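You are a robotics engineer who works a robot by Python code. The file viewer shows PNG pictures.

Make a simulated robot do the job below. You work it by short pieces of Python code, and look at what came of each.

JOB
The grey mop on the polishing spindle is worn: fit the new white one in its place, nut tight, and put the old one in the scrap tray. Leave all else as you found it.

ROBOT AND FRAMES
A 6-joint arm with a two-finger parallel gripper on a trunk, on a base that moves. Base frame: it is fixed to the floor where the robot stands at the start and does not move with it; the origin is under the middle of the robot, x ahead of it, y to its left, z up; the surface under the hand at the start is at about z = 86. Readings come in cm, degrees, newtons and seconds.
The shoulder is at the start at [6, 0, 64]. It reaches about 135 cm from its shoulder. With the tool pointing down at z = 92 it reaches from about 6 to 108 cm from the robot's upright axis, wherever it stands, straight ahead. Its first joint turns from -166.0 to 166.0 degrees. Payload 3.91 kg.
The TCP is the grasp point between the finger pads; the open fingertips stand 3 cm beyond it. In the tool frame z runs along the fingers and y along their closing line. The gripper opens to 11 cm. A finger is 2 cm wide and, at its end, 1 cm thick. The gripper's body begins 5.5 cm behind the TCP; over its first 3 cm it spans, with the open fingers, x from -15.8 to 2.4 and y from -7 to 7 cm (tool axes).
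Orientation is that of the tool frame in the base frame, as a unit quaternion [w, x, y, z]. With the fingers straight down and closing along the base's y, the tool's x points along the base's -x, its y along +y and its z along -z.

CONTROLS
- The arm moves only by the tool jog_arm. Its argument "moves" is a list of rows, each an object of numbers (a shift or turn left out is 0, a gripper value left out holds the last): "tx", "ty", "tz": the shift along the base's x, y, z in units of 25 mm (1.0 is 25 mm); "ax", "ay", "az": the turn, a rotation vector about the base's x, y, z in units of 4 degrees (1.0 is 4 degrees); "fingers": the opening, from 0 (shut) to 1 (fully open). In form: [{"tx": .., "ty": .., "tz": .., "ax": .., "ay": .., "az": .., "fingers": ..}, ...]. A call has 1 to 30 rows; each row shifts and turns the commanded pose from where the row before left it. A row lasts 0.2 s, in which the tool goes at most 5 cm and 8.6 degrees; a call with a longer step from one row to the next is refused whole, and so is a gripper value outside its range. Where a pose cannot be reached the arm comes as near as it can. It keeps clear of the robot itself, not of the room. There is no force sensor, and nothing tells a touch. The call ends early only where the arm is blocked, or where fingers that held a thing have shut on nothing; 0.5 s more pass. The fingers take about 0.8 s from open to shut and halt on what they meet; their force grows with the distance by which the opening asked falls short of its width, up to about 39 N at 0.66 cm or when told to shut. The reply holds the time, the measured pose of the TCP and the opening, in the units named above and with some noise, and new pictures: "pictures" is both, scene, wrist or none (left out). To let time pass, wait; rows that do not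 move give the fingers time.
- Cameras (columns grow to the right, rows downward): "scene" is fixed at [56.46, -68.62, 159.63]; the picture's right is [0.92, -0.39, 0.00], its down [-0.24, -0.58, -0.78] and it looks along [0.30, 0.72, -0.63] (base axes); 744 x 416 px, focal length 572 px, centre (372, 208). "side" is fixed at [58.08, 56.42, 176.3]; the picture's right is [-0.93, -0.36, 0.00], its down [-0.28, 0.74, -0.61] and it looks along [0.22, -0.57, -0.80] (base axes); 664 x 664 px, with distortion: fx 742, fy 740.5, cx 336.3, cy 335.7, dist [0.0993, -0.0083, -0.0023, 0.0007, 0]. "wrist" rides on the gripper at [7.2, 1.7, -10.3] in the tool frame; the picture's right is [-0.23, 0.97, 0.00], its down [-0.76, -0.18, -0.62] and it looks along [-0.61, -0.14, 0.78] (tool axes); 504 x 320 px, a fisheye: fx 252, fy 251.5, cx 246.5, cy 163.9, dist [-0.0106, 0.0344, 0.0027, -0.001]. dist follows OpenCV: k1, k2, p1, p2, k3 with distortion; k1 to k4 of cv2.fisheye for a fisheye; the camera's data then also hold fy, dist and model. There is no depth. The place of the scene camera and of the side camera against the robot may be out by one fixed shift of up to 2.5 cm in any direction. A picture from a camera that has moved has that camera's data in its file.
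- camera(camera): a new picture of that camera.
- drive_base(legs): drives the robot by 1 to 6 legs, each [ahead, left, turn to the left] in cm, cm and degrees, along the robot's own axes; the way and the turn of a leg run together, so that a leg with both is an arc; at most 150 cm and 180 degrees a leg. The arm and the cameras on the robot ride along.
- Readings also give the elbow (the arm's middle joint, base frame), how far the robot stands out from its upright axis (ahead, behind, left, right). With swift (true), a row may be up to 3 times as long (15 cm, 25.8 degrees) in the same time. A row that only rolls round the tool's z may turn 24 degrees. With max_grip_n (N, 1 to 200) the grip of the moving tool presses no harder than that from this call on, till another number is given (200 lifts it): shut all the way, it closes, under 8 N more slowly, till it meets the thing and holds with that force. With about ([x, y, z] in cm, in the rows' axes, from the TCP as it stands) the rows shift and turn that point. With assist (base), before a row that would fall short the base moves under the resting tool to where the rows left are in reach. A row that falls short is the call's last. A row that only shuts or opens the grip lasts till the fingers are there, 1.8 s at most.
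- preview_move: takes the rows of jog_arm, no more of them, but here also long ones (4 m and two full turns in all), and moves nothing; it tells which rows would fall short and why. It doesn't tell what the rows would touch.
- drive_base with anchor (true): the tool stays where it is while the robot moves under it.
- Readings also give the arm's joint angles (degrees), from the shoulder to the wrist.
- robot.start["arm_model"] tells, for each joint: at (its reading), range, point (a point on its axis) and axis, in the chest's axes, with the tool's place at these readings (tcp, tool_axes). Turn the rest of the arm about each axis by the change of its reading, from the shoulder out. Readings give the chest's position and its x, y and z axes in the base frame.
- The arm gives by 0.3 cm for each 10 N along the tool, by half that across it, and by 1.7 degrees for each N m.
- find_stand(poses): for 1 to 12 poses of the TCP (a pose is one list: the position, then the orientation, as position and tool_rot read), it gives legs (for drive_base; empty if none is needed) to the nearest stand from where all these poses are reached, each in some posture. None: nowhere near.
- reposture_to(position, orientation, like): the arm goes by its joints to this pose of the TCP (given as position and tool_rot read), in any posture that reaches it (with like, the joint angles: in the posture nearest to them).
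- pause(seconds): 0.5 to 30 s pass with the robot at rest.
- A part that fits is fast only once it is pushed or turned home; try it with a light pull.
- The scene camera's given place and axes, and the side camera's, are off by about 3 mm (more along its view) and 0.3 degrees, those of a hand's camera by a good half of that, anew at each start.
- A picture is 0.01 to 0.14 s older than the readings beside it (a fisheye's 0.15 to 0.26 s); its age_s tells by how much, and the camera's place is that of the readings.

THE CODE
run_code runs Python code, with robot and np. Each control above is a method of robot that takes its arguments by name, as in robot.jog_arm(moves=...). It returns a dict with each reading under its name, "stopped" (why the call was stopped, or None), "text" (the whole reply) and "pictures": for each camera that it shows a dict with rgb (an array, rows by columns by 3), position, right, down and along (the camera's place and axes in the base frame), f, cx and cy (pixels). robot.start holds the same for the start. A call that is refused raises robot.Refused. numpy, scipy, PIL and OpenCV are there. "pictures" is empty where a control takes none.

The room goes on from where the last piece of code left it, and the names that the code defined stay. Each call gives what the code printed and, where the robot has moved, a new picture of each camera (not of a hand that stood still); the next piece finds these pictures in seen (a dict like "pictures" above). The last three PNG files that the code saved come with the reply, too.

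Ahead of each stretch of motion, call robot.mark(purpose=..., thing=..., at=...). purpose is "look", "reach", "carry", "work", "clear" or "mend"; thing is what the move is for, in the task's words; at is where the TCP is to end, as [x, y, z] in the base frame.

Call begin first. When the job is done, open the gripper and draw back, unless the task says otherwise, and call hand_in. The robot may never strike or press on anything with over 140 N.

Request:
begin()

```text
The code runs in /workdir/runs/start0.
clock: 0.0
position: [48.7, 35.14, 118.63]
tool_rot: [0.0, 0.0, 1.0, 0.001]
width: 10.98
joint angles: [-39.5, -2.2, 0.0, 80.1, 0.0, 101.9, 39.6]
elbow: [7.65, 1.51, 123.39]
robot x, y, heading: [-0.14, -0.1, 0.1]
stands out: [64.7, 30.5, 42.1, 30.5]
chest position: [6.13, 0.12, 63.9]
chest axes: [[1.0, 0.0, -0.0024], [0.0, 1.0, -0.0012], [0.0024, 0.0012, 1.0]]
at 0 s; pictures: scene, wrist, side
```

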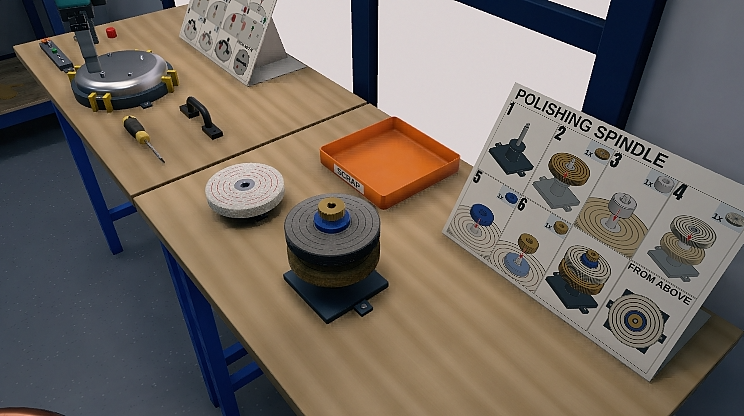

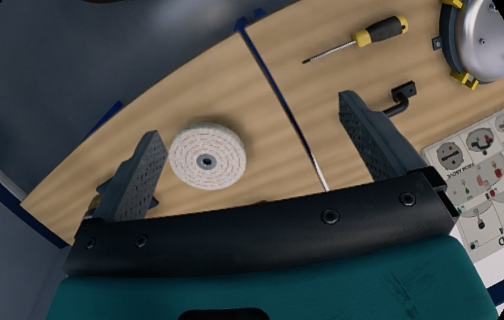

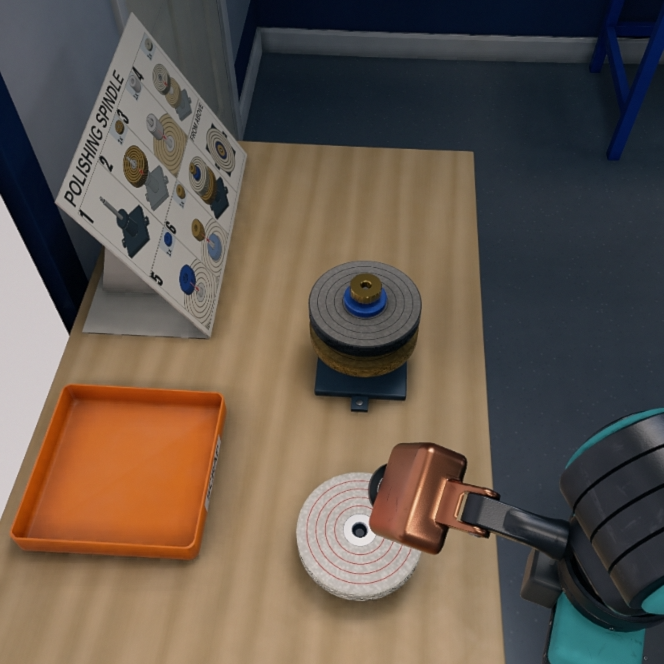

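```python
from PIL import Image
import cv2, json
S=robot.start
print(S.keys())
for k,v in S['pictures'].items():
    print(k,{a:(b if a!='rgb' else b.shape) for a,b in v.items()})
print(S['arm_model'])
def crop(img,box,scale,name):
    im=Image.fromarray(img).crop(box); im=im.resize((int(im.width*scale),int(im.height*scale)),Image.LANCZOS); im.save(name)
crop(S['pictures']['scene']['rgb'],(430,70,744,390),4,'a.png')
crop(S['pictures']['scene']['rgb'],(190,140,410,340),5,'b.png')
crop(S['pictures']['side']['rgb'],(280,240,450,430),6,'c.png')
```

```text
dict_keys(['stopped', 'text', 'clock', 'position', 'tool_rot', 'width', 'joint angles', 'elbow', 'robot x, y, heading', 'stands out', 'chest position', 'chest axes', 'pictures', 'arm_model'])
scene {'position': array([ 56.46, -68.62, 159.63]), 'right': array([ 0.9223, -0.3864,  0.    ]), 'down': array([-0.244 , -0.5825, -0.7753]), 'along': array([ 0.2996,  0.7151, -0.6315]), 'f': 571.5, 'cx': 372.0, 'cy': 208.0, 'age_s': 0.077, 'rgb': (416, 744, 3)}
wrist {'position': array([ 41.39,  36.86, 128.96]), 'right': array([2.270e-01, 9.739e-01, 7.000e-04]), 'down': array([ 0.762 , -0.178 ,  0.6227]), 'along': array([ 0.6065, -0.1409, -0.7825]), 'f': 252.0, 'cx': 246.5, 'cy': 163.9, 'fy': 251.5, 'dist': array([-0.0106,  0.0344,  0.0027, -0.001 ]), 'model': 'fisheye', 'age_s': 0.214, 'rgb': (320, 504, 3)}
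side {'position': array([ 58.08,  56.42, 176.3 ]), 'right': array([-0.9344, -0.3561,  0.    ]), 'down': array([-0.2835,  0.7439, -0.6052]), 'along': array([ 0.2155, -0.5655, -0.7961]), 'f': 742.0, 'cx': 336.3, 'cy': 335.7, 'fy': 740.5, 'dist': array([ 0.0993, -0.0083, -0.0023,  0.0007,  0.    ]), 'model': 'radial', 'age_s': 0.078, 'rgb': (664, 664, 3)}
{'at': [-39.55, -2.2, 0.0, 80.14, 0.05, 101.86, 39.58], 'range': [[-164.0, 164.0], [-84.0, 118.0], [0.0, 0.0], [2.0, 147.0], [-164.0, 164.0], [-115.0, 115.0], [-172.0, 172.0]], 'point': [[-0.12, -0.06, -14.93], [-0.15, -0.07, 0.07], [-0.72, -0.53, 17.84], [1.52, 1.35, 59.49], [13.96, 11.63, 67.71], [42.0, 34.79, 75.57], [42.03, 34.82, 68.57]], 'axis': [[0.0024, 0.0012, -1.0], [-0.6367, 0.7711, -0.0006], [0.0, 0.0, 0.0], [-0.6367, 0.7711, -0.0006], [0.7536, 0.6225, 0.2113], [-0.6369, 0.771, 0.0002], [0.0045, 0.004, -1.0]], 'slides': [False, False, False, False, False, False, False], 'tcp': [42.09, 34.87, 55.07], 'tool_axes': [[-1.0, 0.0003, -0.0045], [0.0003, 1.0, 0.004], [0.0045, 0.004, -1.0]]}
at 0 s; pictures: a.png, b.png, c.png
```

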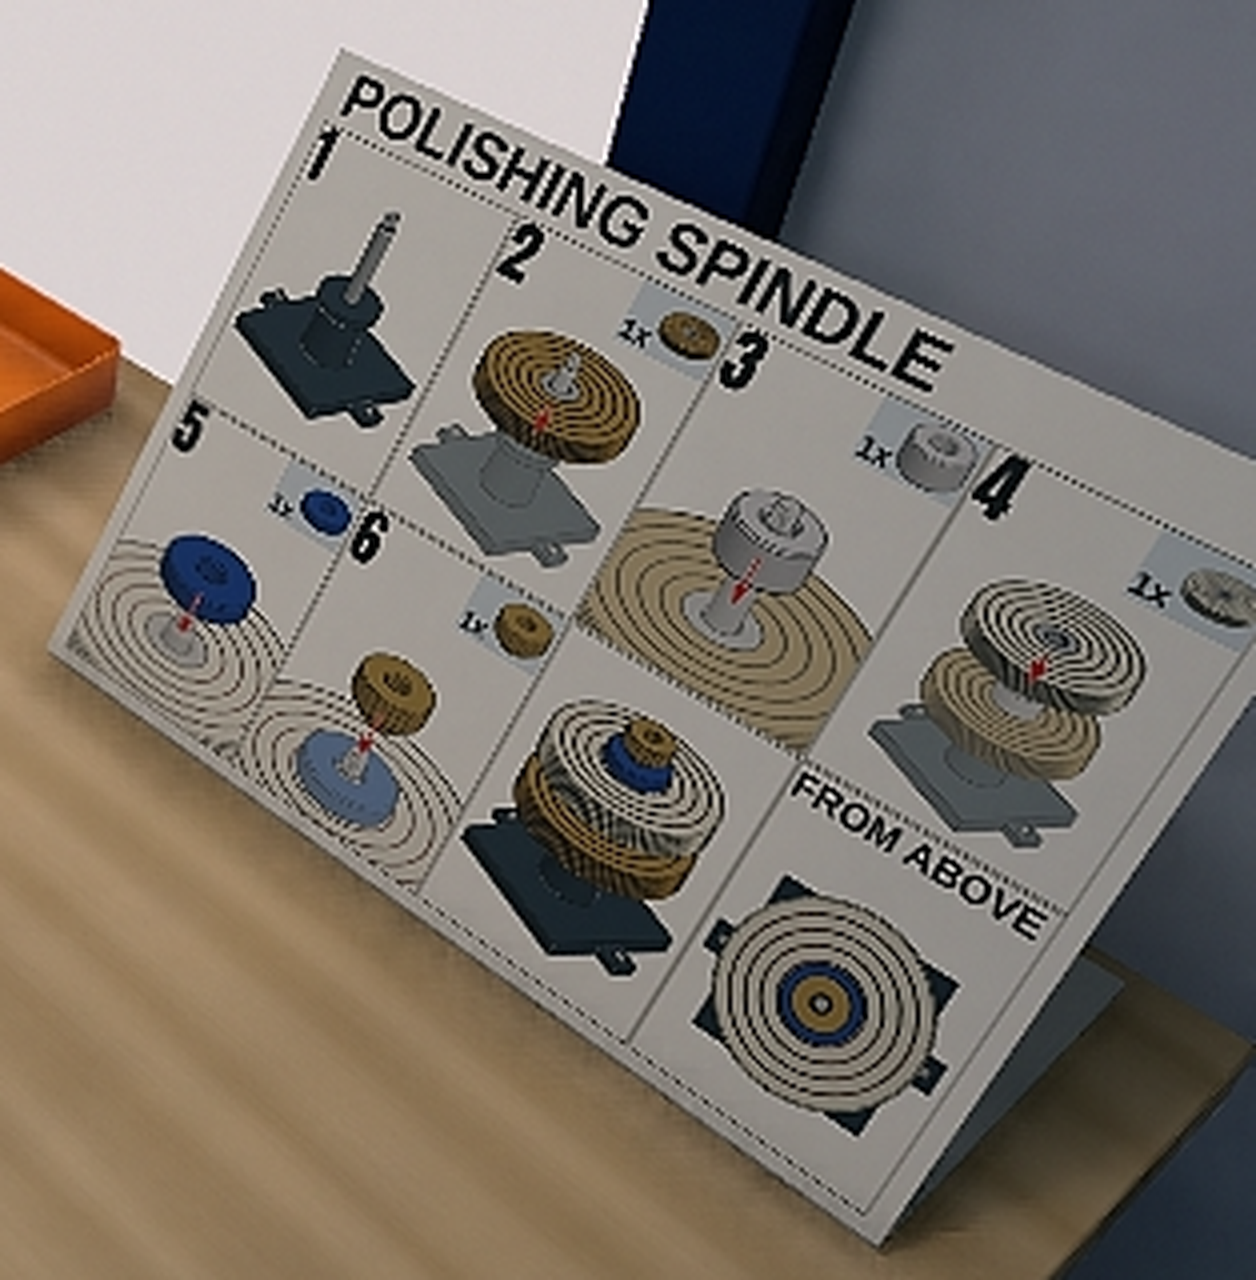

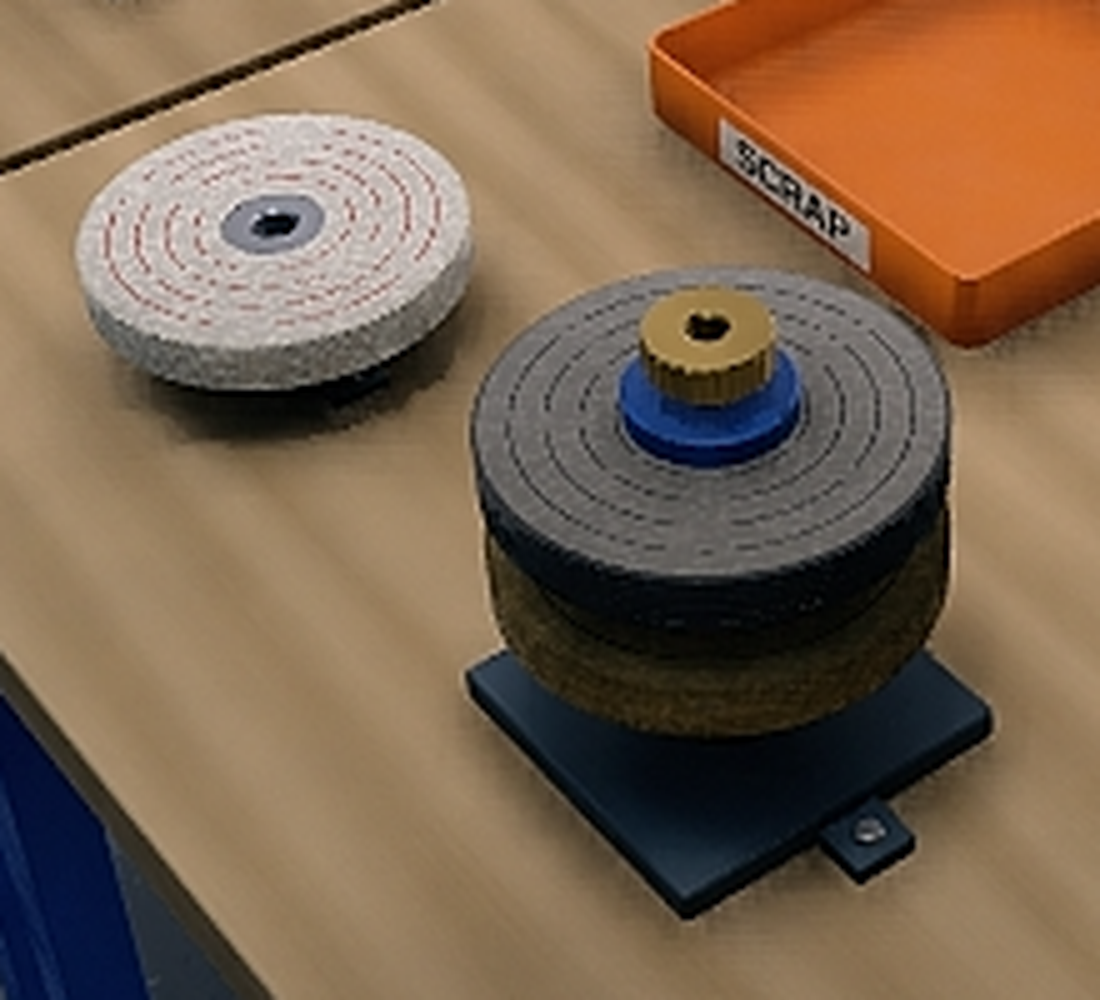

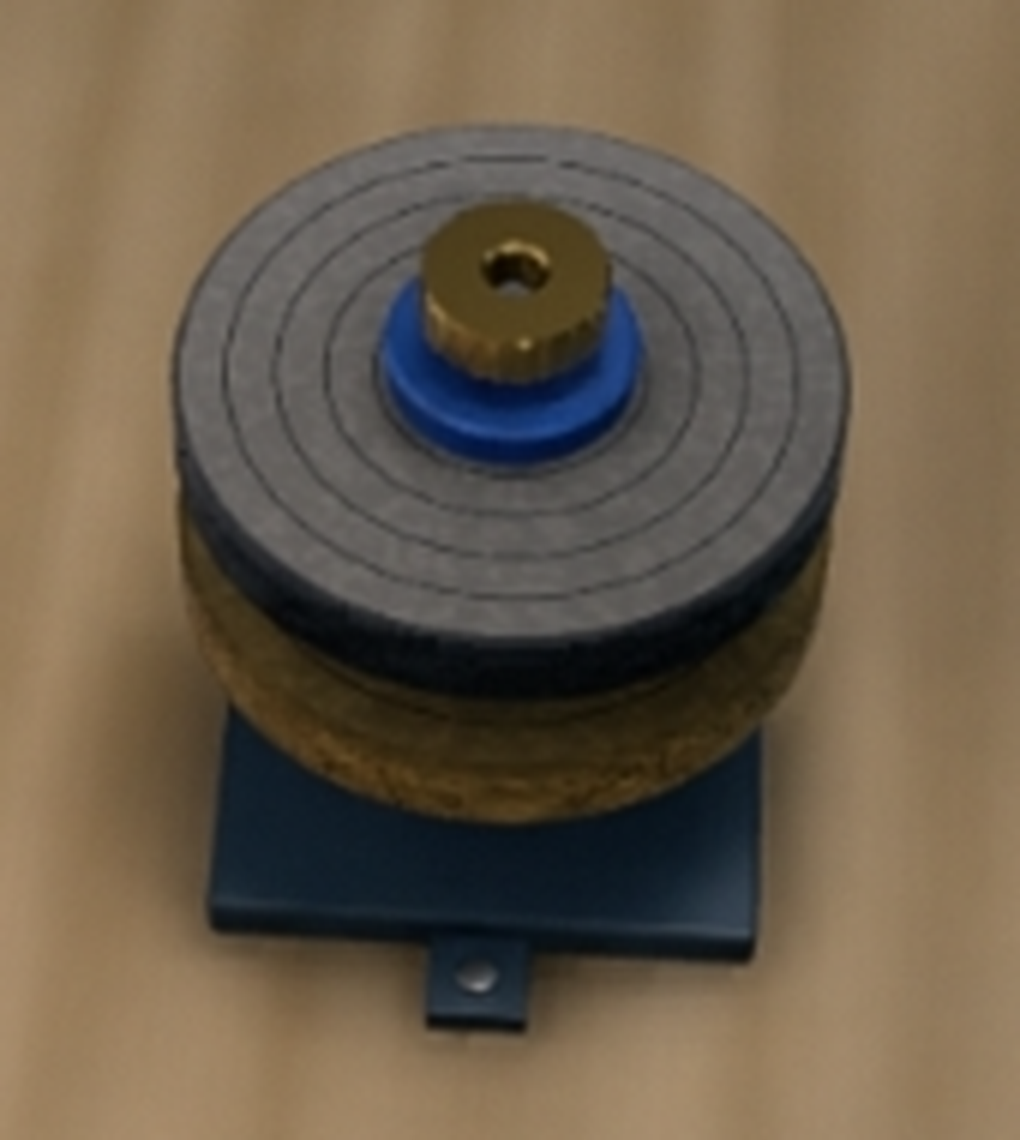

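```python
from scipy.spatial.transform import Rotation as Rot
from scipy.optimize import least_squares
def camR(c):
    R=np.array([c['right'],c['down'],c['along']],float)
    u,s,vt=np.linalg.svd(R); return u@vt
def K(c): return np.array([[c['f'],0,c['cx']],[0,c.get('fy',c['f']),c['cy']],[0,0,1.]])
def proj(c,P):
    P=np.atleast_2d(np.array(P,float)); X=(P-c['position'])@camR(c).T
    m=c.get('model')
    if m=='fisheye':
        r=np.hypot(X[:,0],X[:,1]); th=np.arctan2(r,X[:,2]); k=c['dist']
        td=th*(1+k[0]*th**2+k[1]*th**4+k[2]*th**6+k[3]*th**8)
        s=td/np.maximum(r,1e-9)
        return np.c_[c['f']*X[:,0]*s+c['cx'],c['fy']*X[:,1]*s+c['cy']]
    d=np.array(c['dist'],float) if m=='radial' else np.zeros(5)
    return cv2.projectPoints(X.reshape(-1,1,3),np.zeros(3),np.zeros(3),K(c),d)[0].reshape(-1,2)
def ray(c,uv):
    uv=np.array(uv,float).reshape(-1,1,2); m=c.get('model')
    if m=='fisheye':
        x=(uv[:,0,0]-c['cx'])/c['f']; y=(uv[:,0,1]-c['cy'])/c['fy']; td=np.hypot(x,y); th=td.copy(); k=c['dist']
        for i in range(30):
            f=th*(1+k[0]*th**2+k[1]*th**4+k[2]*th**6+k[3]*th**8)-td
            th-=f/(1+3*k[0]*th**2+5*k[1]*th**4+7*k[2]*th**6+9*k[3]*th**8)
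        s=np.sin(th)/np.maximum(td,1e-9); d=np.c_[x*s,y*s,np.cos(th)]
    else:
        dd=np.array(c['dist'],float) if m=='radial' else np.zeros(5)
        n=cv2.undistortPoints(uv,K(c),dd).reshape(-1,2); d=np.c_[n,np.ones(len(n))]
    d=d@camR(c); d/=np.linalg.norm(d,axis=1)[:,None]
    return d if len(d)>1 else d[0]
def onz(c,uv,z):
    d=ray(c,uv); 
    if d.ndim==1: return c['position']+d*(z-c['position'][2])/d[2]
    return c['position']+d*((z-c['position'][2])/d[:,2])[:,None]
def tri(obs):
    A=np.zeros((3,3));b=np.zeros(3)
    for c,uv in obs:
        d=ray(c,uv);M=np.eye(3)-np.outer(d,d);A+=M;b+=M@c['position']
    P=np.linalg.solve(A,b)
    return P,[np.round(proj(c,P)[0]-uv,2) for c,uv in obs]
np.set_printoptions(precision=2,suppress=True)
sc,sd,wr=[S['pictures'][k] for k in('scene','side','wrist')]
print('nut top',tri([(sc,(190+708/5-.5,140+325/5-.5)),(sd,(280+516/6-.5,240+266/6-.5))]))
print('white',tri([(sc,(190+274/5-.5,140+224/5-.5)),(sd,(359.5,529))]))
print('white',tri([(sc,(190+274/5-.5,140+224/5-.5)),(sd,(359.5,529)),(wr,(206.5,161))]))
crop(sd['rgb'],(280,450,450,620),6,'a.png')
crop(wr['rgb'],(150,105,270,205),8,'b.png')
crop(sd['rgb'],(0,360,250,580),4,'c.png')
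```

```text
nut top (array([ 76.95,  -3.44, 104.88]), [array([-0.27,  0.13]), array([-0.31, -0.18])])
white (array([67.94, 22.97, 93.13]), [array([-0.08,  0.02]), array([-0.12, -0.05])])
white (array([67.77, 23.1 , 92.74]), [array([-0.8 ,  1.49]), array([0.79, 2.8 ]), array([-0.1 ,  2.88])])
at 0 s; pictures: a.png, b.png, c.png
```

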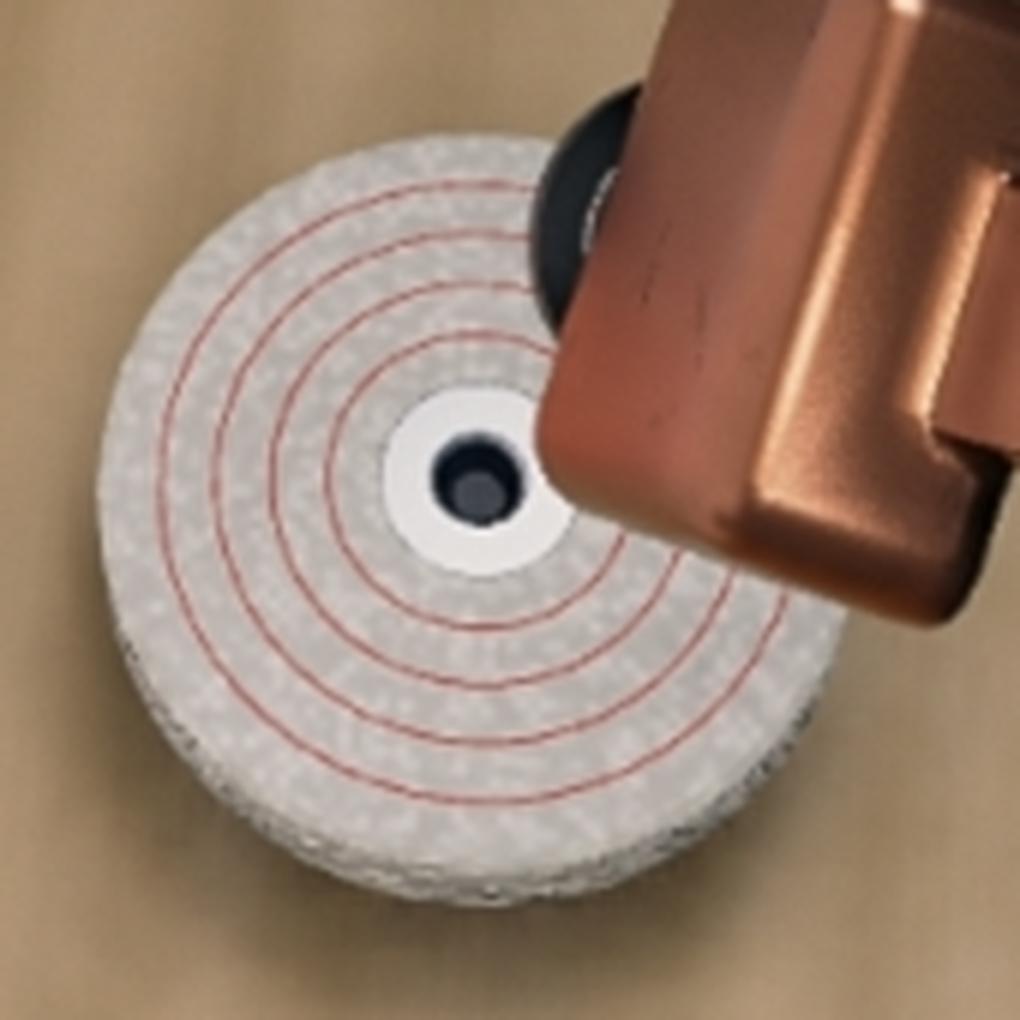

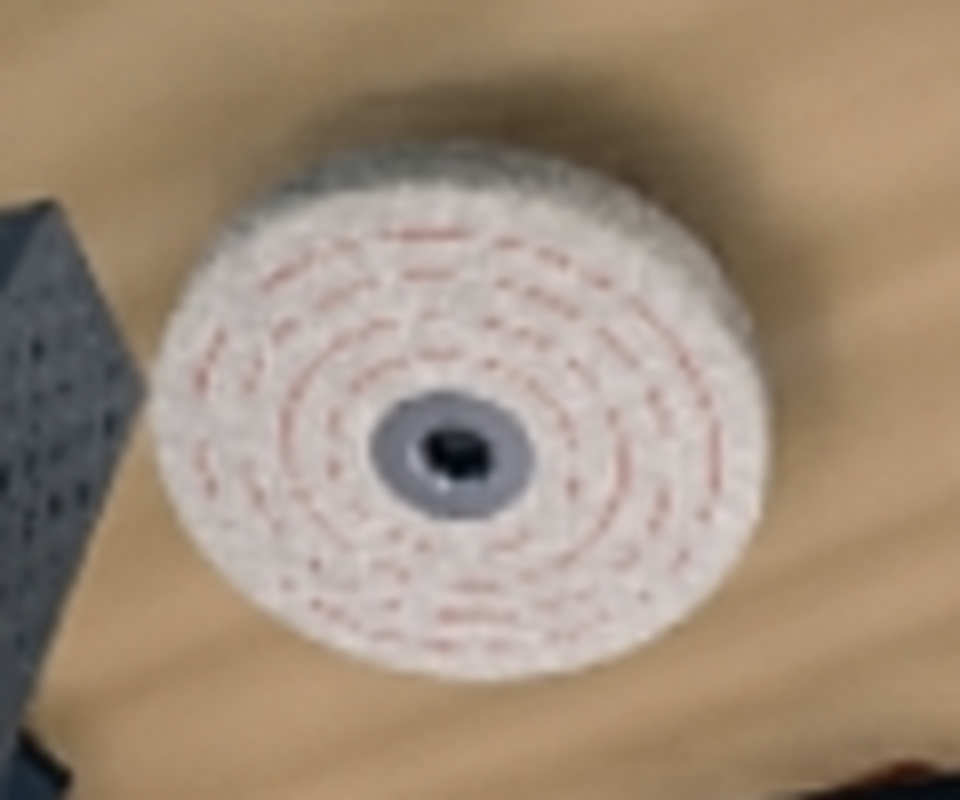

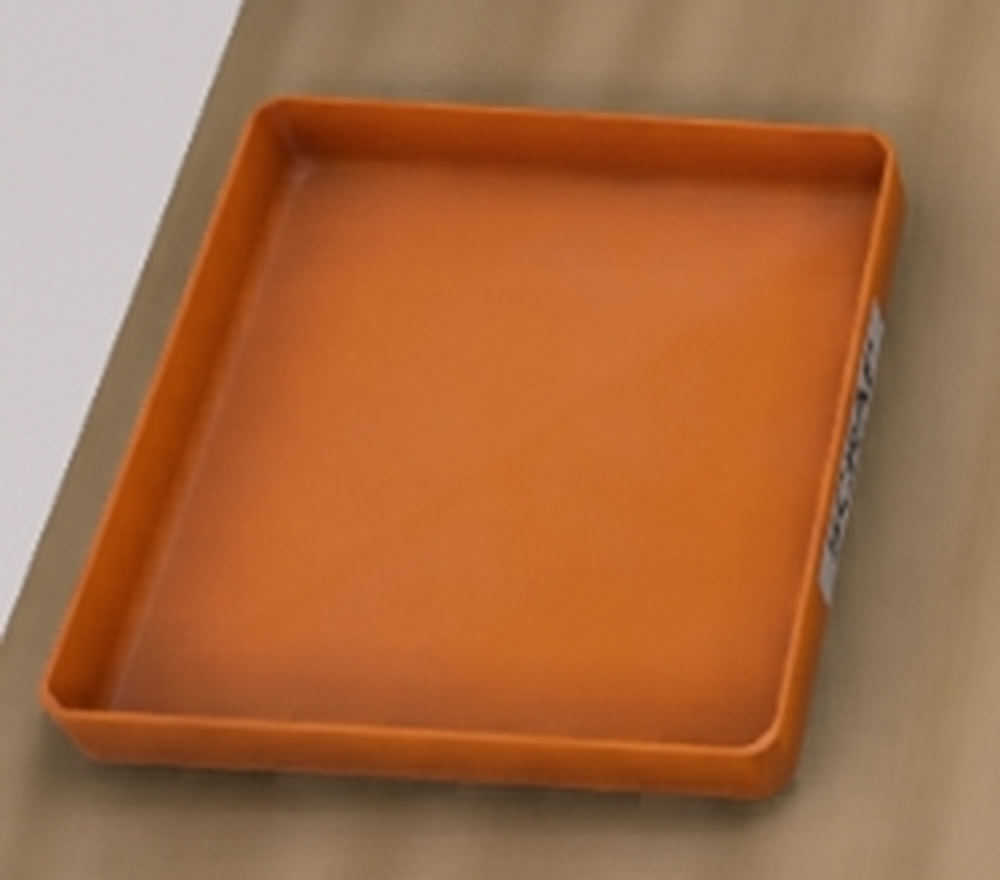

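```python
def avg(cam,n=6):
    L=[robot.camera(camera=cam)['pictures'][cam] for i in range(n)]
    c=dict(L[-1]); c['rgbf']=np.mean([l['rgb'].astype(float) for l in L],0); c['rgb']=c['rgbf'].round().astype(np.uint8)
    for k in('position','right','down','along'): c[k]=np.mean([l[k] for l in L],0)
    return c
sc,sd,wr=avg('scene'),avg('side'),avg('wrist')
sc0,sd0,wr0=sc,sd,wr
from PIL import ImageDraw
def circ(C,r,n=90):
    t=np.linspace(0,2*np.pi,n); return np.array(C)+r*np.c_[np.cos(t),np.sin(t),0*t]
def view(c,box,s,name,curves=(),gamma=1.0,pts=()):
    img=(255*(c['rgb']/255.)**gamma).astype(np.uint8)
    im=Image.fromarray(img).crop(box); im=im.resize((int(im.width*s),int(im.height*s)),Image.BICUBIC)
    d=ImageDraw.Draw(im); cols=['red','lime','cyan','yellow','magenta','white','orange']
    for i,cv in enumerate(curves):
        uv=(proj(c,cv)+.5-np.array(box[:2]))*s
        for p in uv: d.ellipse([p[0]-1,p[1]-1,p[0]+1,p[1]+1],fill=cols[i%7])
    for p in pts:
        p=(np.array(p)+.5-np.array(box[:2]))*s; d.ellipse([p[0]-1.5,p[1]-1.5,p[0]+1.5,p[1]+1.5],fill='red')
    im.save(name)
view(sc,(270,180,400,335),8,'a.png',gamma=.6)
view(sd,(295,250,435,420),7,'b.png',gamma=.6)
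view(sc,(195,150,295,240),10,'c.png',gamma=.5)
print(robot.camera(camera='scene')['text'])
```

```text
taken
at 0 s; pictures: a.png, b.png, c.png
```

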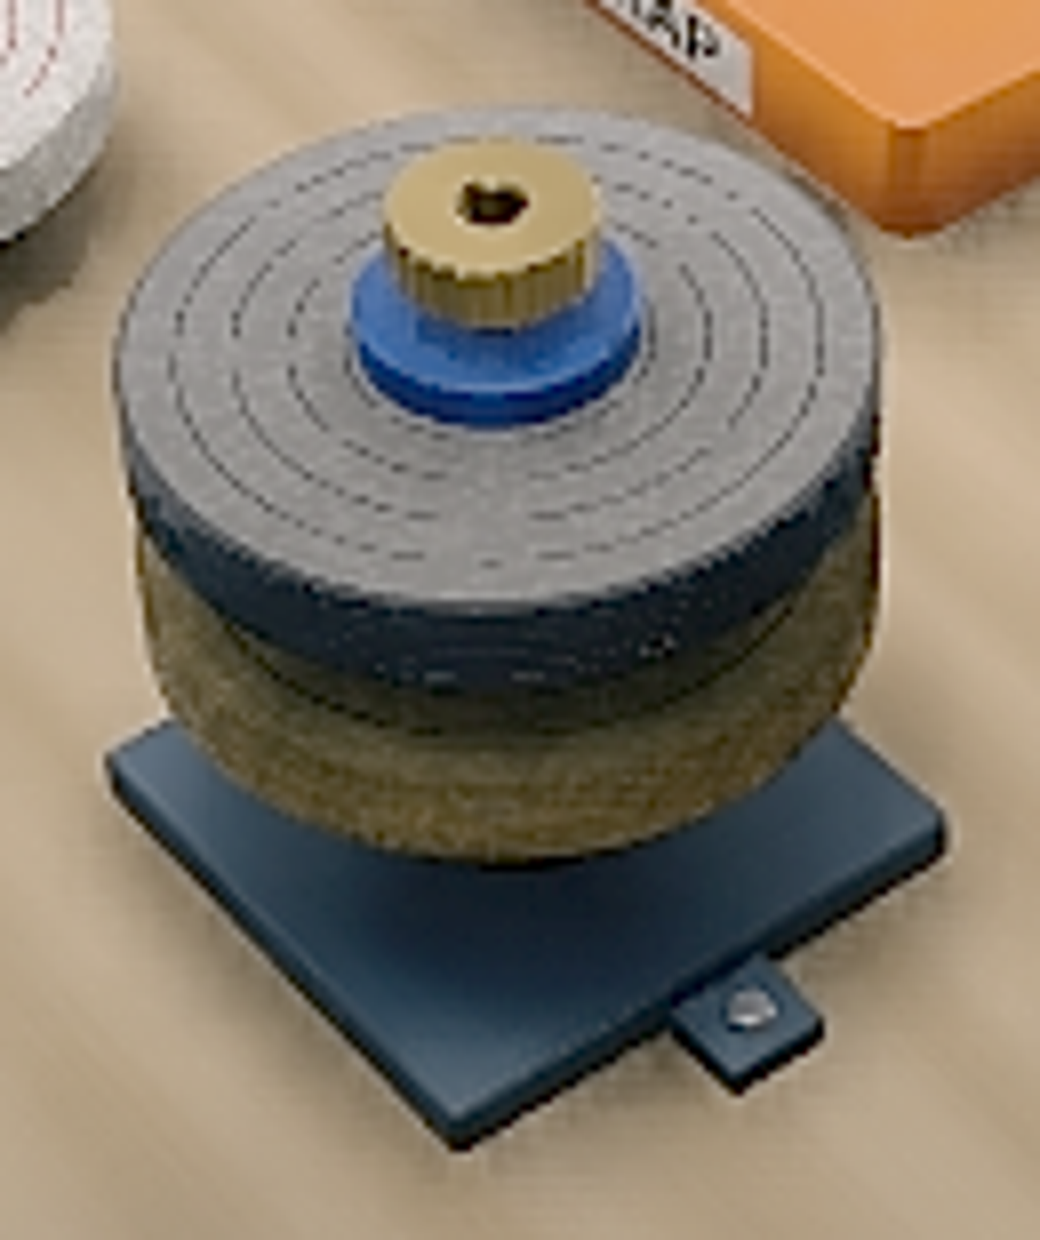

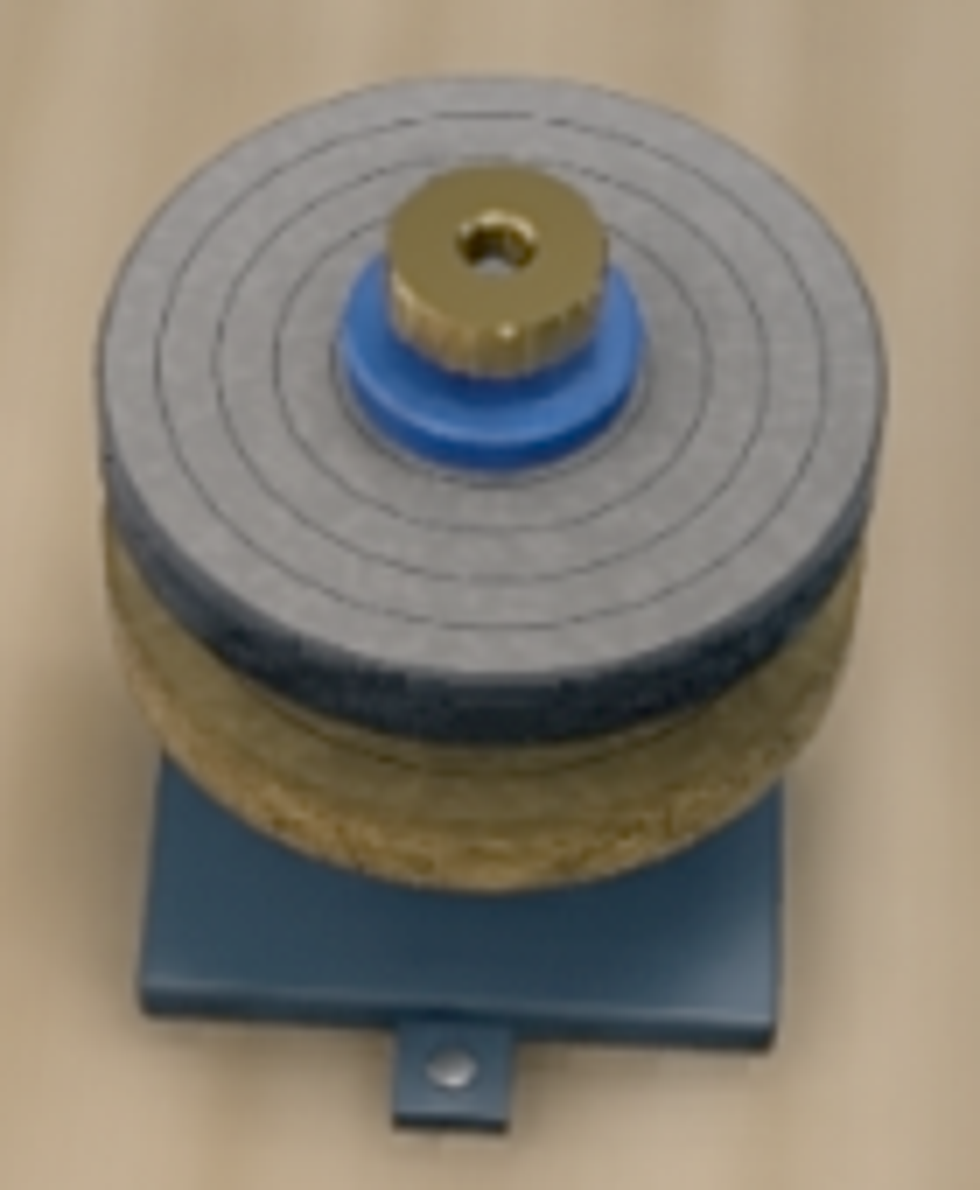

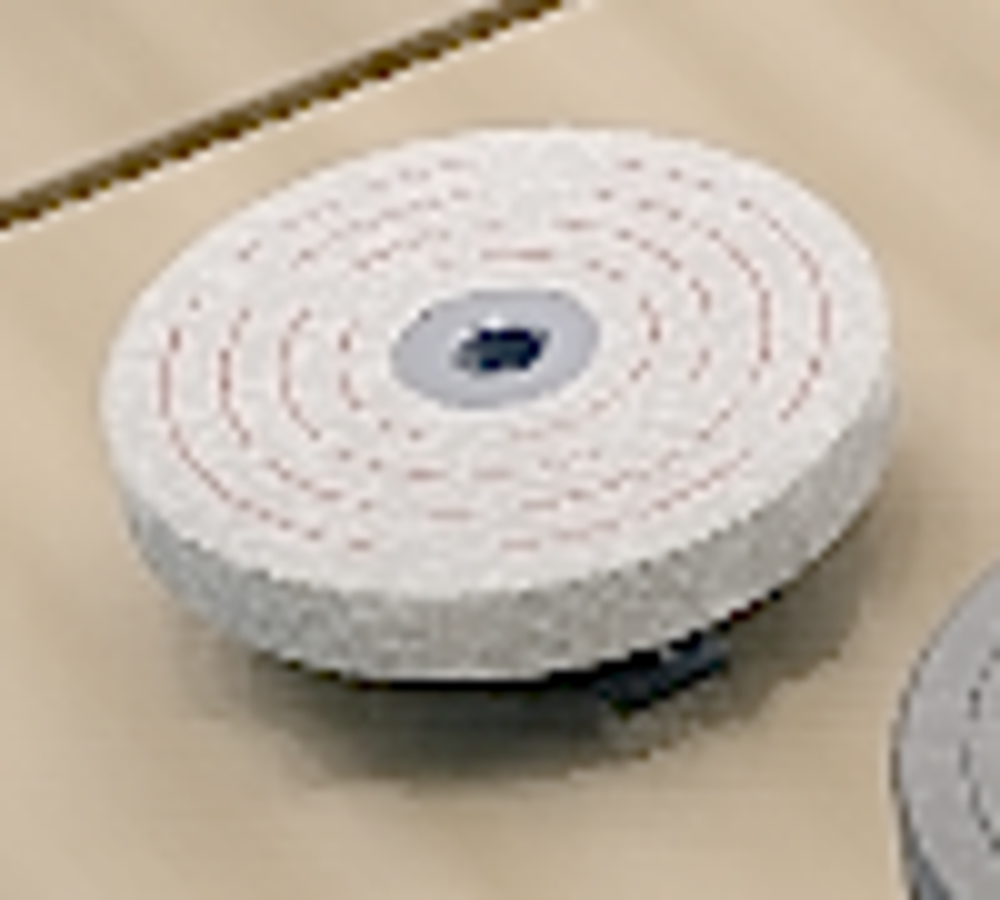

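```python
def px(pts,box,s): return np.array(pts,float)/s+np.array(box[:2])-.5
A=lambda p:px(p,(270,180),8); B=lambda p:px(p,(295,250),7); Cc=lambda p:px(p,(195,150),10)
def fitc(obs,x0,fix=None):
    fix=fix or {}
    free=[i for i in range(4) if i not in fix]
    def full(p):
        q=np.zeros(4); q[free]=p
        for k,v in fix.items(): q[k]=v
        return q
    def res(p):
        q=full(p); return np.concatenate([np.linalg.norm(np.atleast_2d(onz(c,uv,q[2]))[:,:2]-q[:2],axis=1)-q[3] for c,uv in obs])
    r=least_squares(res,np.array(x0,float)[free]); return full(r.x),round(float(np.sqrt(np.mean(r.fun**2))),3)
g=fitc([(sc,A([(118,370),(500,103),(878,330),(490,607),(250,545),(740,530),(250,175),(760,168)])),(sd,B([(102,365),(490,75),(884,380),(490,675),(220,585),(760,595),(230,150),(760,160)]))],[77,-3,102,7.5]);print('grey top',g)
ax=g[0][:2]; F={0:ax[0],1:ax[1]}
print('nut top',fitc([(sc,A([(384,212),(492,137),(602,203),(495,275)])),(sd,B([(386,245),(497,160),(608,245),(497,330)]))],[77,-3,104,2]))
print('nut bot',fitc([(sc,A([(495,330),(420,305),(570,300)])),(sd,B([(497,380),(420,348),(570,352)]))],[77,-3,104,2],{**F,3:2.0}))
print('washer top',fitc([(sc,A([(350,315),(497,393),(643,300),(400,372),(600,362)])),(sd,B([(340,335),(492,443),(644,335),(390,412),(595,415)]))],[77,-3,104,2],F))
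print('washer bot',fitc([(sc,A([(497,428),(400,400),(600,392)])),(sd,B([(492,472),(390,437),(595,437)]))],[77,-3,104,2],{**F,3:2.75}))
print('grey bot',fitc([(sc,A([(500,693),(250,622),(750,610)])),(sd,B([(485,747),(250,680),(740,672)]))],[77,-3,104,2],{**F,3:g[0][3]}))
print('brown bot',fitc([(sc,A([(510,863),(280,803),(750,790)])),(sd,B([(480,893),(250,830),(720,830)]))],[77,-3,104,2],{**F,3:g[0][3]}))
print('brown top',fitc([(sc,A([(510,782)])),(sd,B([(480,822)]))],[77,-3,104,2],{**F,3:g[0][3]}))
print('grey ring',fitc([(sc,A([(172,365),(822,335),(490,563)])),(sd,B([(157,365),(828,375),(490,628),(490,115)]))],[77,-3,102,6]))
print('brown ring',fitc([(sc,A([(505,738)])),(sd,B([(480,778)]))],[77,-3,104,2],{**F,3:6.25}))
D=lambda p:px(p,(280,450),6)
w=fitc([(sc,Cc([(100,400),(560,125),(893,320),(440,595),(250,565),(750,505),(280,190),(800,190)])),(sd,D([(98,490),(470,132),(480,872),(210,235),(200,740),(760,745)]))],[68,23,93,7.5]);print('white top',w)
print('white bot',fitc([(sc,Cc([(440,682),(250,645),(750,602)])),(sd,D([(480,908)]))],[68,23,93,7.5],{0:w[0][0],1:w[0][1],3:w[0][3]}))
print('base corner',tri([(sc,A((108,762))),(sd,B((774,1022)))]))
E=lambda p:px(p,(0,360),4)
print('tray near corner top',tri([(sc,A((908,128))),(sd,E((886,138)))]))
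print('tray corners',tri([(sc,(321,149)),(sd,E((770,748)))]),tri([(sc,(394,117)),(sd,E((48,703)))]),tri([(sc,(459.5,156)),(sd,E((268,102)))]))
for z in (86,87): print(z,'base bottom',onz(sc,A([(110,790),(458,1152),(945,848)]),z),onz(sd,B([(772,1050),(142,1012)]),z))
print('table edge',onz(sd,[(473,152),(490,450),(503,660),(248,141)],86.5),onz(sc,[(134,198),(298,410),(740,335)],86.5))
print('card',onz(sd,[(211,337),(246,176),(84,332)],86.5),tri([(sc,(515,83)),(sd,(56,203))]))
```

```text
grey top (array([ 76.92,  -3.42, 101.45,   7.36]), 0.088)
nut top (array([ 76.95,  -3.43, 104.77,   2.07]), 0.045)
nut bot (array([ 76.92,  -3.42, 103.41,   2.  ]), 0.084)
washer top (array([ 76.92,  -3.42, 102.49,   2.84]), 0.027)
washer bot (array([ 76.92,  -3.42, 101.58,   2.75]), 0.052)
grey bot (array([76.92, -3.42, 99.23,  7.36]), 0.12)
brown bot (array([76.92, -3.42, 94.46,  7.36]), 0.075)
brown top (array([76.92, -3.42, 96.71,  7.36]), 0.092)
grey ring (array([ 76.91,  -3.47, 101.37,   6.3 ]), 0.031)
brown ring (array([76.92, -3.42, 96.69,  6.25]), 0.008)
white top (array([67.93, 22.98, 93.13,  7.47]), 0.092)
white bot (array([67.93, 22.98, 90.97,  7.47]), 0.018)
base corner (array([69.01,  0.7 , 88.86]), [array([ 0.31, -0.12]), array([0.37, 0.16])])
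tray near corner top (array([92.08, 11.06, 91.63]), [array([-0.31,  0.18]), array([-0.43, -0.28])])
tray corners (array([86.06, 31.21, 91.55]), [array([-1.27,  0.63]), array([-2.27, -1.31])]) (array([106.17,  37.21,  91.72]), [array([-0.77,  0.53]), array([-1.61, -1.03])]) (array([112.21,  17.05,  91.73]), [array([-0.88,  0.64]), array([-1.4 , -1.05])])
86 base bottom [[69.26  2.65 86.  ]
 [73.02 -9.96 86.  ]
 [85.62 -6.1  86.  ]] [[69.26 -0.46 86.  ]
 [81.65  3.28 86.  ]]
87 base bottom [[ 69.09   1.68  87.  ]
 [ 72.79 -10.76  87.  ]
 [ 85.22  -6.95  87.  ]] [[69.13  0.17 87.  ]
 [81.39  3.87 87.  ]]
table edge [[ 73.99 -56.29  86.5 ]
 [ 56.02   3.43  86.5 ]
 [ 48.58  28.84  86.5 ]
 [114.28 -44.44  86.5 ]] [[ 46.97  36.25  86.5 ]
 [ 64.04 -23.46  86.5 ]
 [132.82 -37.97  86.5 ]]
card [[100.03  -0.37  86.5 ]
 [110.51 -35.42  86.5 ]
 [118.22   5.57  86.5 ]] (array([113.96,   5.12, 113.79]), [array([-1.18,  1.12]), array([-1.72, -1.74])])
at 0 s; pictures: none, as the robot has not moved
```

```python
view(wr,(0,0,504,320),2.5,'a.png',gamma=.55)
view(sd,(350,390,664,664),3.5,'b.png',gamma=.7)
def Rq(q): return Rot.from_quat([q[1],q[2],q[3],q[0]]).as_matrix()
def qR(R):
    q=Rot.from_matrix(R).as_quat(); return [float(q[3]),float(q[0]),float(q[1]),float(q[2])]
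R0=Rq(S['tool_rot']);p0=np.array(S['position'])
wt=dict(wr); wt['position']=R0.T@(wr['position']-p0)
for k in('right','down','along'): wt[k]=R0.T@wr[k]
print(wt['position'],camR(wt))
def onx(c,uv,x):
    d=ray(c,uv); return c['position']+d*(x-c['position'][0])/d[0]
for uv in [(78,231),(65,277),(428,170),(449,231),(156,130),(168,154),(339,93),(352,90)]:
    print(uv,[onx(wt,uv,x) for x in (2.4,1,-1)])
print('table edge',onz(sd,[(473,152),(490,450),(503,660),(248,141)],87.95),onz(sc,[(134,198),(298,410),(740,335)],87.95))
```

```text
[  7.31   1.74 -10.33] [[-0.23  0.97  0.  ]
 [-0.76 -0.18 -0.62]
 [-0.61 -0.14  0.78]]
(78, 231) [array([ 2.4 , -5.51, -6.07]), array([ 1.  , -7.58, -4.86]), array([ -1.  , -10.54,  -3.12])]
(65, 277) [array([ 2.4 , -5.08, -7.92]), array([ 1.  , -7.02, -7.24]), array([-1.  , -9.8 , -6.26])]
(428, 170) [array([ 2.4 ,  5.91, -5.78]), array([ 1.  ,  7.1 , -4.49]), array([-1.  ,  8.8 , -2.64])]
(449, 231) [array([ 2.4 ,  5.37, -7.83]), array([ 1.  ,  6.41, -7.12]), array([-1.  ,  7.89, -6.1 ])]
(156, 130) [array([ 2.4 , -4.04,  0.03]), array([ 1.  , -5.69,  2.98]), array([-1.  , -8.04,  7.2 ])]
(168, 154) [array([ 2.4 , -2.65, -2.44]), array([ 1.  , -3.9 , -0.19]), array([-1.  , -5.69,  3.03])]
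(339, 93) [array([ 2.4 ,  4.88, -0.05]), array([1.  , 5.77, 2.88]), array([-1.  ,  7.05,  7.06])]
(352, 90) [array([2.4 , 5.57, 0.06]), array([1.  , 6.66, 3.02]), array([-1.  ,  8.21,  7.25])]
table edge [[ 73.73 -54.47  87.95]
 [ 56.06   4.29  87.95]
 [ 48.73  29.28  87.95]
 [113.37 -42.82  87.95]] [[ 47.15  34.17  87.95]
 [ 63.89 -24.35  87.95]
 [131.3  -38.58  87.95]]
at 0 s; pictures: a.png, b.png
```

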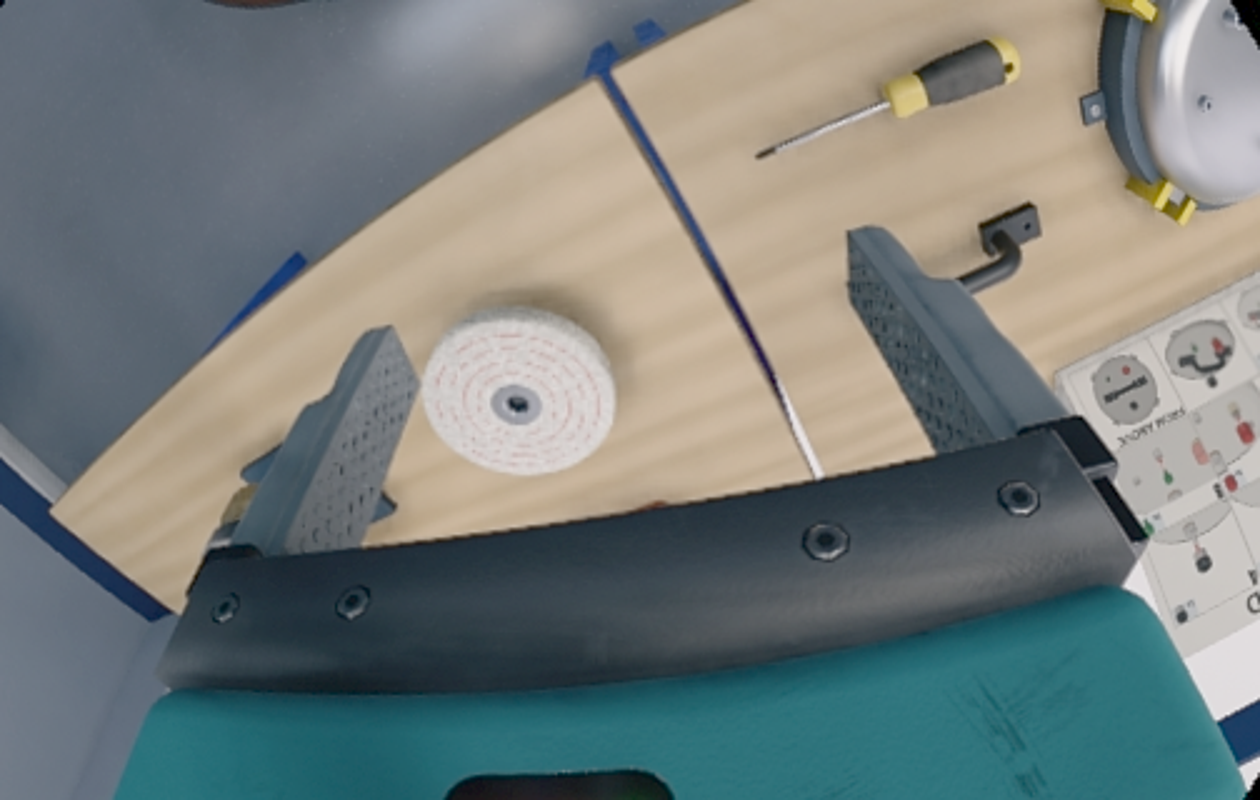

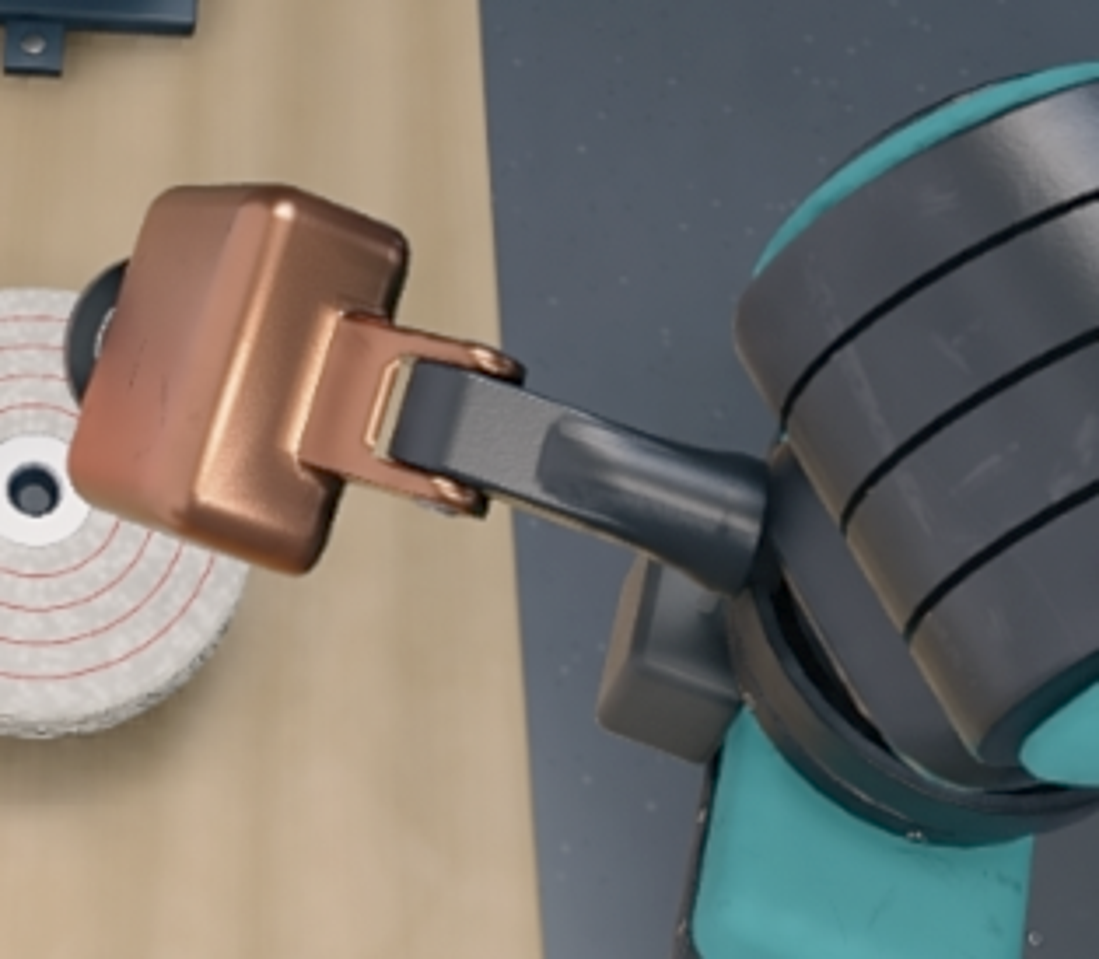

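```python
W=lambda p:px(p,(0,0),2.5)
feat=[(np.array([67.93,22.98,93.13]),(206.4,156.4+4.6)),
 (onz(sc,(134,198),87.95),W((597,78))),
 (onz(sd,(473,152),87.95),W((52,512))),
 (onz(sc,(164.5,162),88.2),W((757,156))),
 (onz(sc,(146.5,104),88.7),W((1094,108)))]
def res(s): return np.concatenate([proj(wr,P+s)[0]-uv for P,uv in feat])
r=least_squares(res,[0,0,-2]);print(r.x,r.fun)
Rdown=np.diag([-1.,1,-1])
def Rz(a): return Rot.from_euler('z',a,degrees=True).as_matrix()
def Ry(a): return Rot.from_euler('y',a,degrees=True).as_matrix()
cmd={'p':np.array(S['position'],float),'R':Rdown.copy(),'f':1.0}
def rows_for(poses):
    p,R=cmd['p'],cmd['R'];rows=[]
    for q,Q,f in poses:
        d=(q-p)/2.5; a=np.degrees(Rot.from_matrix(Q@R.T).as_rotvec())/4
        row=dict(tx=d[0],ty=d[1],tz=d[2],ax=a[0],ay=a[1],az=a[2])
        row={k:float(v) for k,v in row.items() if abs(v)>1e-7}
        if f is not None: row['fingers']=float(np.clip(f,0,1))
        if not row: row={'tx':0.0}
        rows.append(row);p,R=q,Q
    return rows
from scipy.interpolate import PchipInterpolator
from scipy.spatial.transform import Slerp
def path(wps,v=4.0,w=8.0,ease=True,nmin=1):
    # wps: list of (p,R,width cm or None); smooth path, timed by shift and turn limits
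    P=[cmd['p']]+[np.array(x[0],float) for x in wps]; Rs=[cmd['R']]; Fs=[cmd['f']]
    for x in wps:
        Rs.append(Rs[-1] if x[1] is None else x[1]); Fs.append(Fs[-1] if len(x)<3 or x[2] is None else x[2]/11)
    T=[0]
    for i in range(1,len(P)):
        T.append(T[-1]+max(np.linalg.norm(P[i]-P[i-1])/v,np.degrees(Rot.from_matrix(Rs[i]@Rs[i-1].T).magnitude())/w,1e-3))
    fp=PchipInterpolator(T,np.array(P)); fr=Slerp(T,Rot.from_matrix(np.array(Rs)))
    u=np.linspace(0,T[-1],800); pp=fp(u); rr=fr(u)
    c=np.r_[0,np.cumsum(np.maximum(np.maximum(np.linalg.norm(np.diff(pp,axis=0),axis=1)/v,np.degrees((rr[1:]*rr[:-1].inv()).magnitude())/w),1e-9))]
    n=max(nmin,int(np.ceil(c[-1]+(1 if ease else 0)-1e-6)))
    st=np.ones(n)
    if ease and n>2: st[0]=st[-1]=.5
    s=np.cumsum(st)/st.sum()*c[-1]; uu=np.clip(np.interp(s,c,u),0,T[-1])
    chg=any(abs(f-Fs[0])>1e-9 for f in Fs)
    return [(fp(t),fr(t).as_matrix(),np.interp(t,T,Fs) if chg else None) for t in uu]
log=[]
def state(r):
    Rm=Rq(r['tool_rot']); e=np.degrees(Rot.from_matrix(Rm@cmd['R'].T).as_rotvec())
    print('t',r['clock'],'pos',r['position'],'err',np.array(r['position'])-cmd['p'],'rot err',e,'w',r['width'],'j',r['joint angles'],'stop',r['stopped'])
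def run(poses,**kw):
    global last
    for i in range(0,len(poses),30):
        ch=poses[i:i+30]
        r=robot.jog_arm(moves=rows_for(ch),**kw); last=r; log.append(r)
        cmd['p'],cmd['R']=np.array(ch[-1][0]),ch[-1][1]
        for x in ch:
            if x[2] is not None: cmd['f']=float(x[2])
        state(r)
        if r['stopped']: print(r['text']); break
    return r
def prev(poses):
    k=max(1,int(np.ceil(len(poses)/30))); ps=poses[::-1][::k][::-1]
    print(robot.preview_move(moves=rows_for(ps))['text'])
def grip(wcm,**kw): return run([(cmd['p'],cmd['R'],wcm/11)],**kw)
sh=r.x
N=np.array([76.93,-3.43,104.8])+sh
ps=path([((66,12,118),Rz(-90)@Rdown,9),((N[0],N[1],110),Rz(-165)@Rdown,7)])
print(len(ps));prev(ps)
prev([ps[10],ps[-1]]+[(N+[0,0,1],Rz(a)@Rdown,None) for a in range(-165,166,30)])
```

```text
[ 0.13 -0.38 -2.13] [-0.86 -1.12 -1.92  1.52  0.1  -1.28  2.63 -0.82  0.23  1.  ]
22
every row is in reach
every row is in reach
at 0 s; pictures: scene, wrist, side
```

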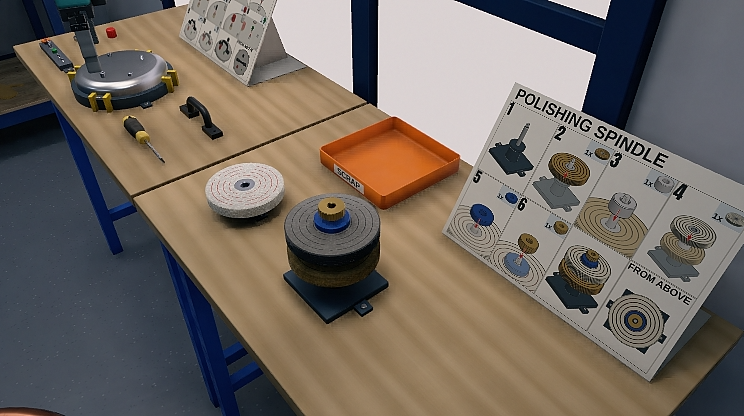

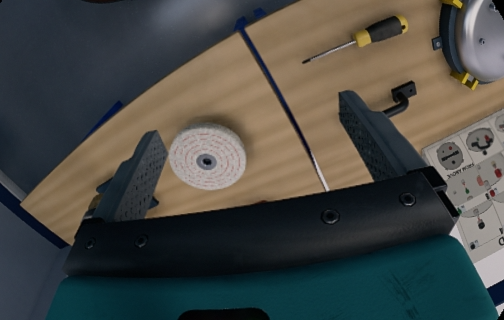

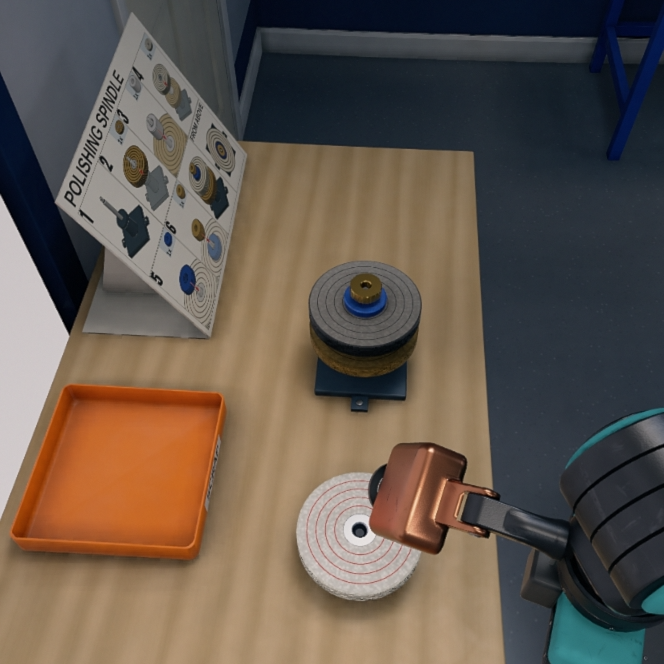

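```python
robot.mark(purpose='reach',thing='nut',at=[float(N[0]),float(N[1]),103.8])
ps=path([((66,12,117),Rz(-90)@Rdown,9),((N[0],N[1],108),Rz(-165)@Rdown,6.5)])
run(ps)
sc,sd,wr=avg('scene',4),avg('side',4),avg('wrist',4)
V1=(sc,sd,wr,last)
view(wr,(0,0,504,320),2.5,'a.png',gamma=.6)
view(sc,(200,40,420,300),4.5,'b.png',gamma=.6)
view(sd,(260,100,560,420),3.5,'c.png',gamma=.6)
```

```text
t 5.1 pos [76.95, -3.88, 108.07] err [-0.11 -0.07  0.07] rot err [-0.24  0.08 -0.18] w 6.58 j [3.1, 11.3, 0.0, 75.4, -0.3, 93.1, 162.0] stop None
at 5 s; pictures: scene, wrist, side, a.png, b.png, c.png
```

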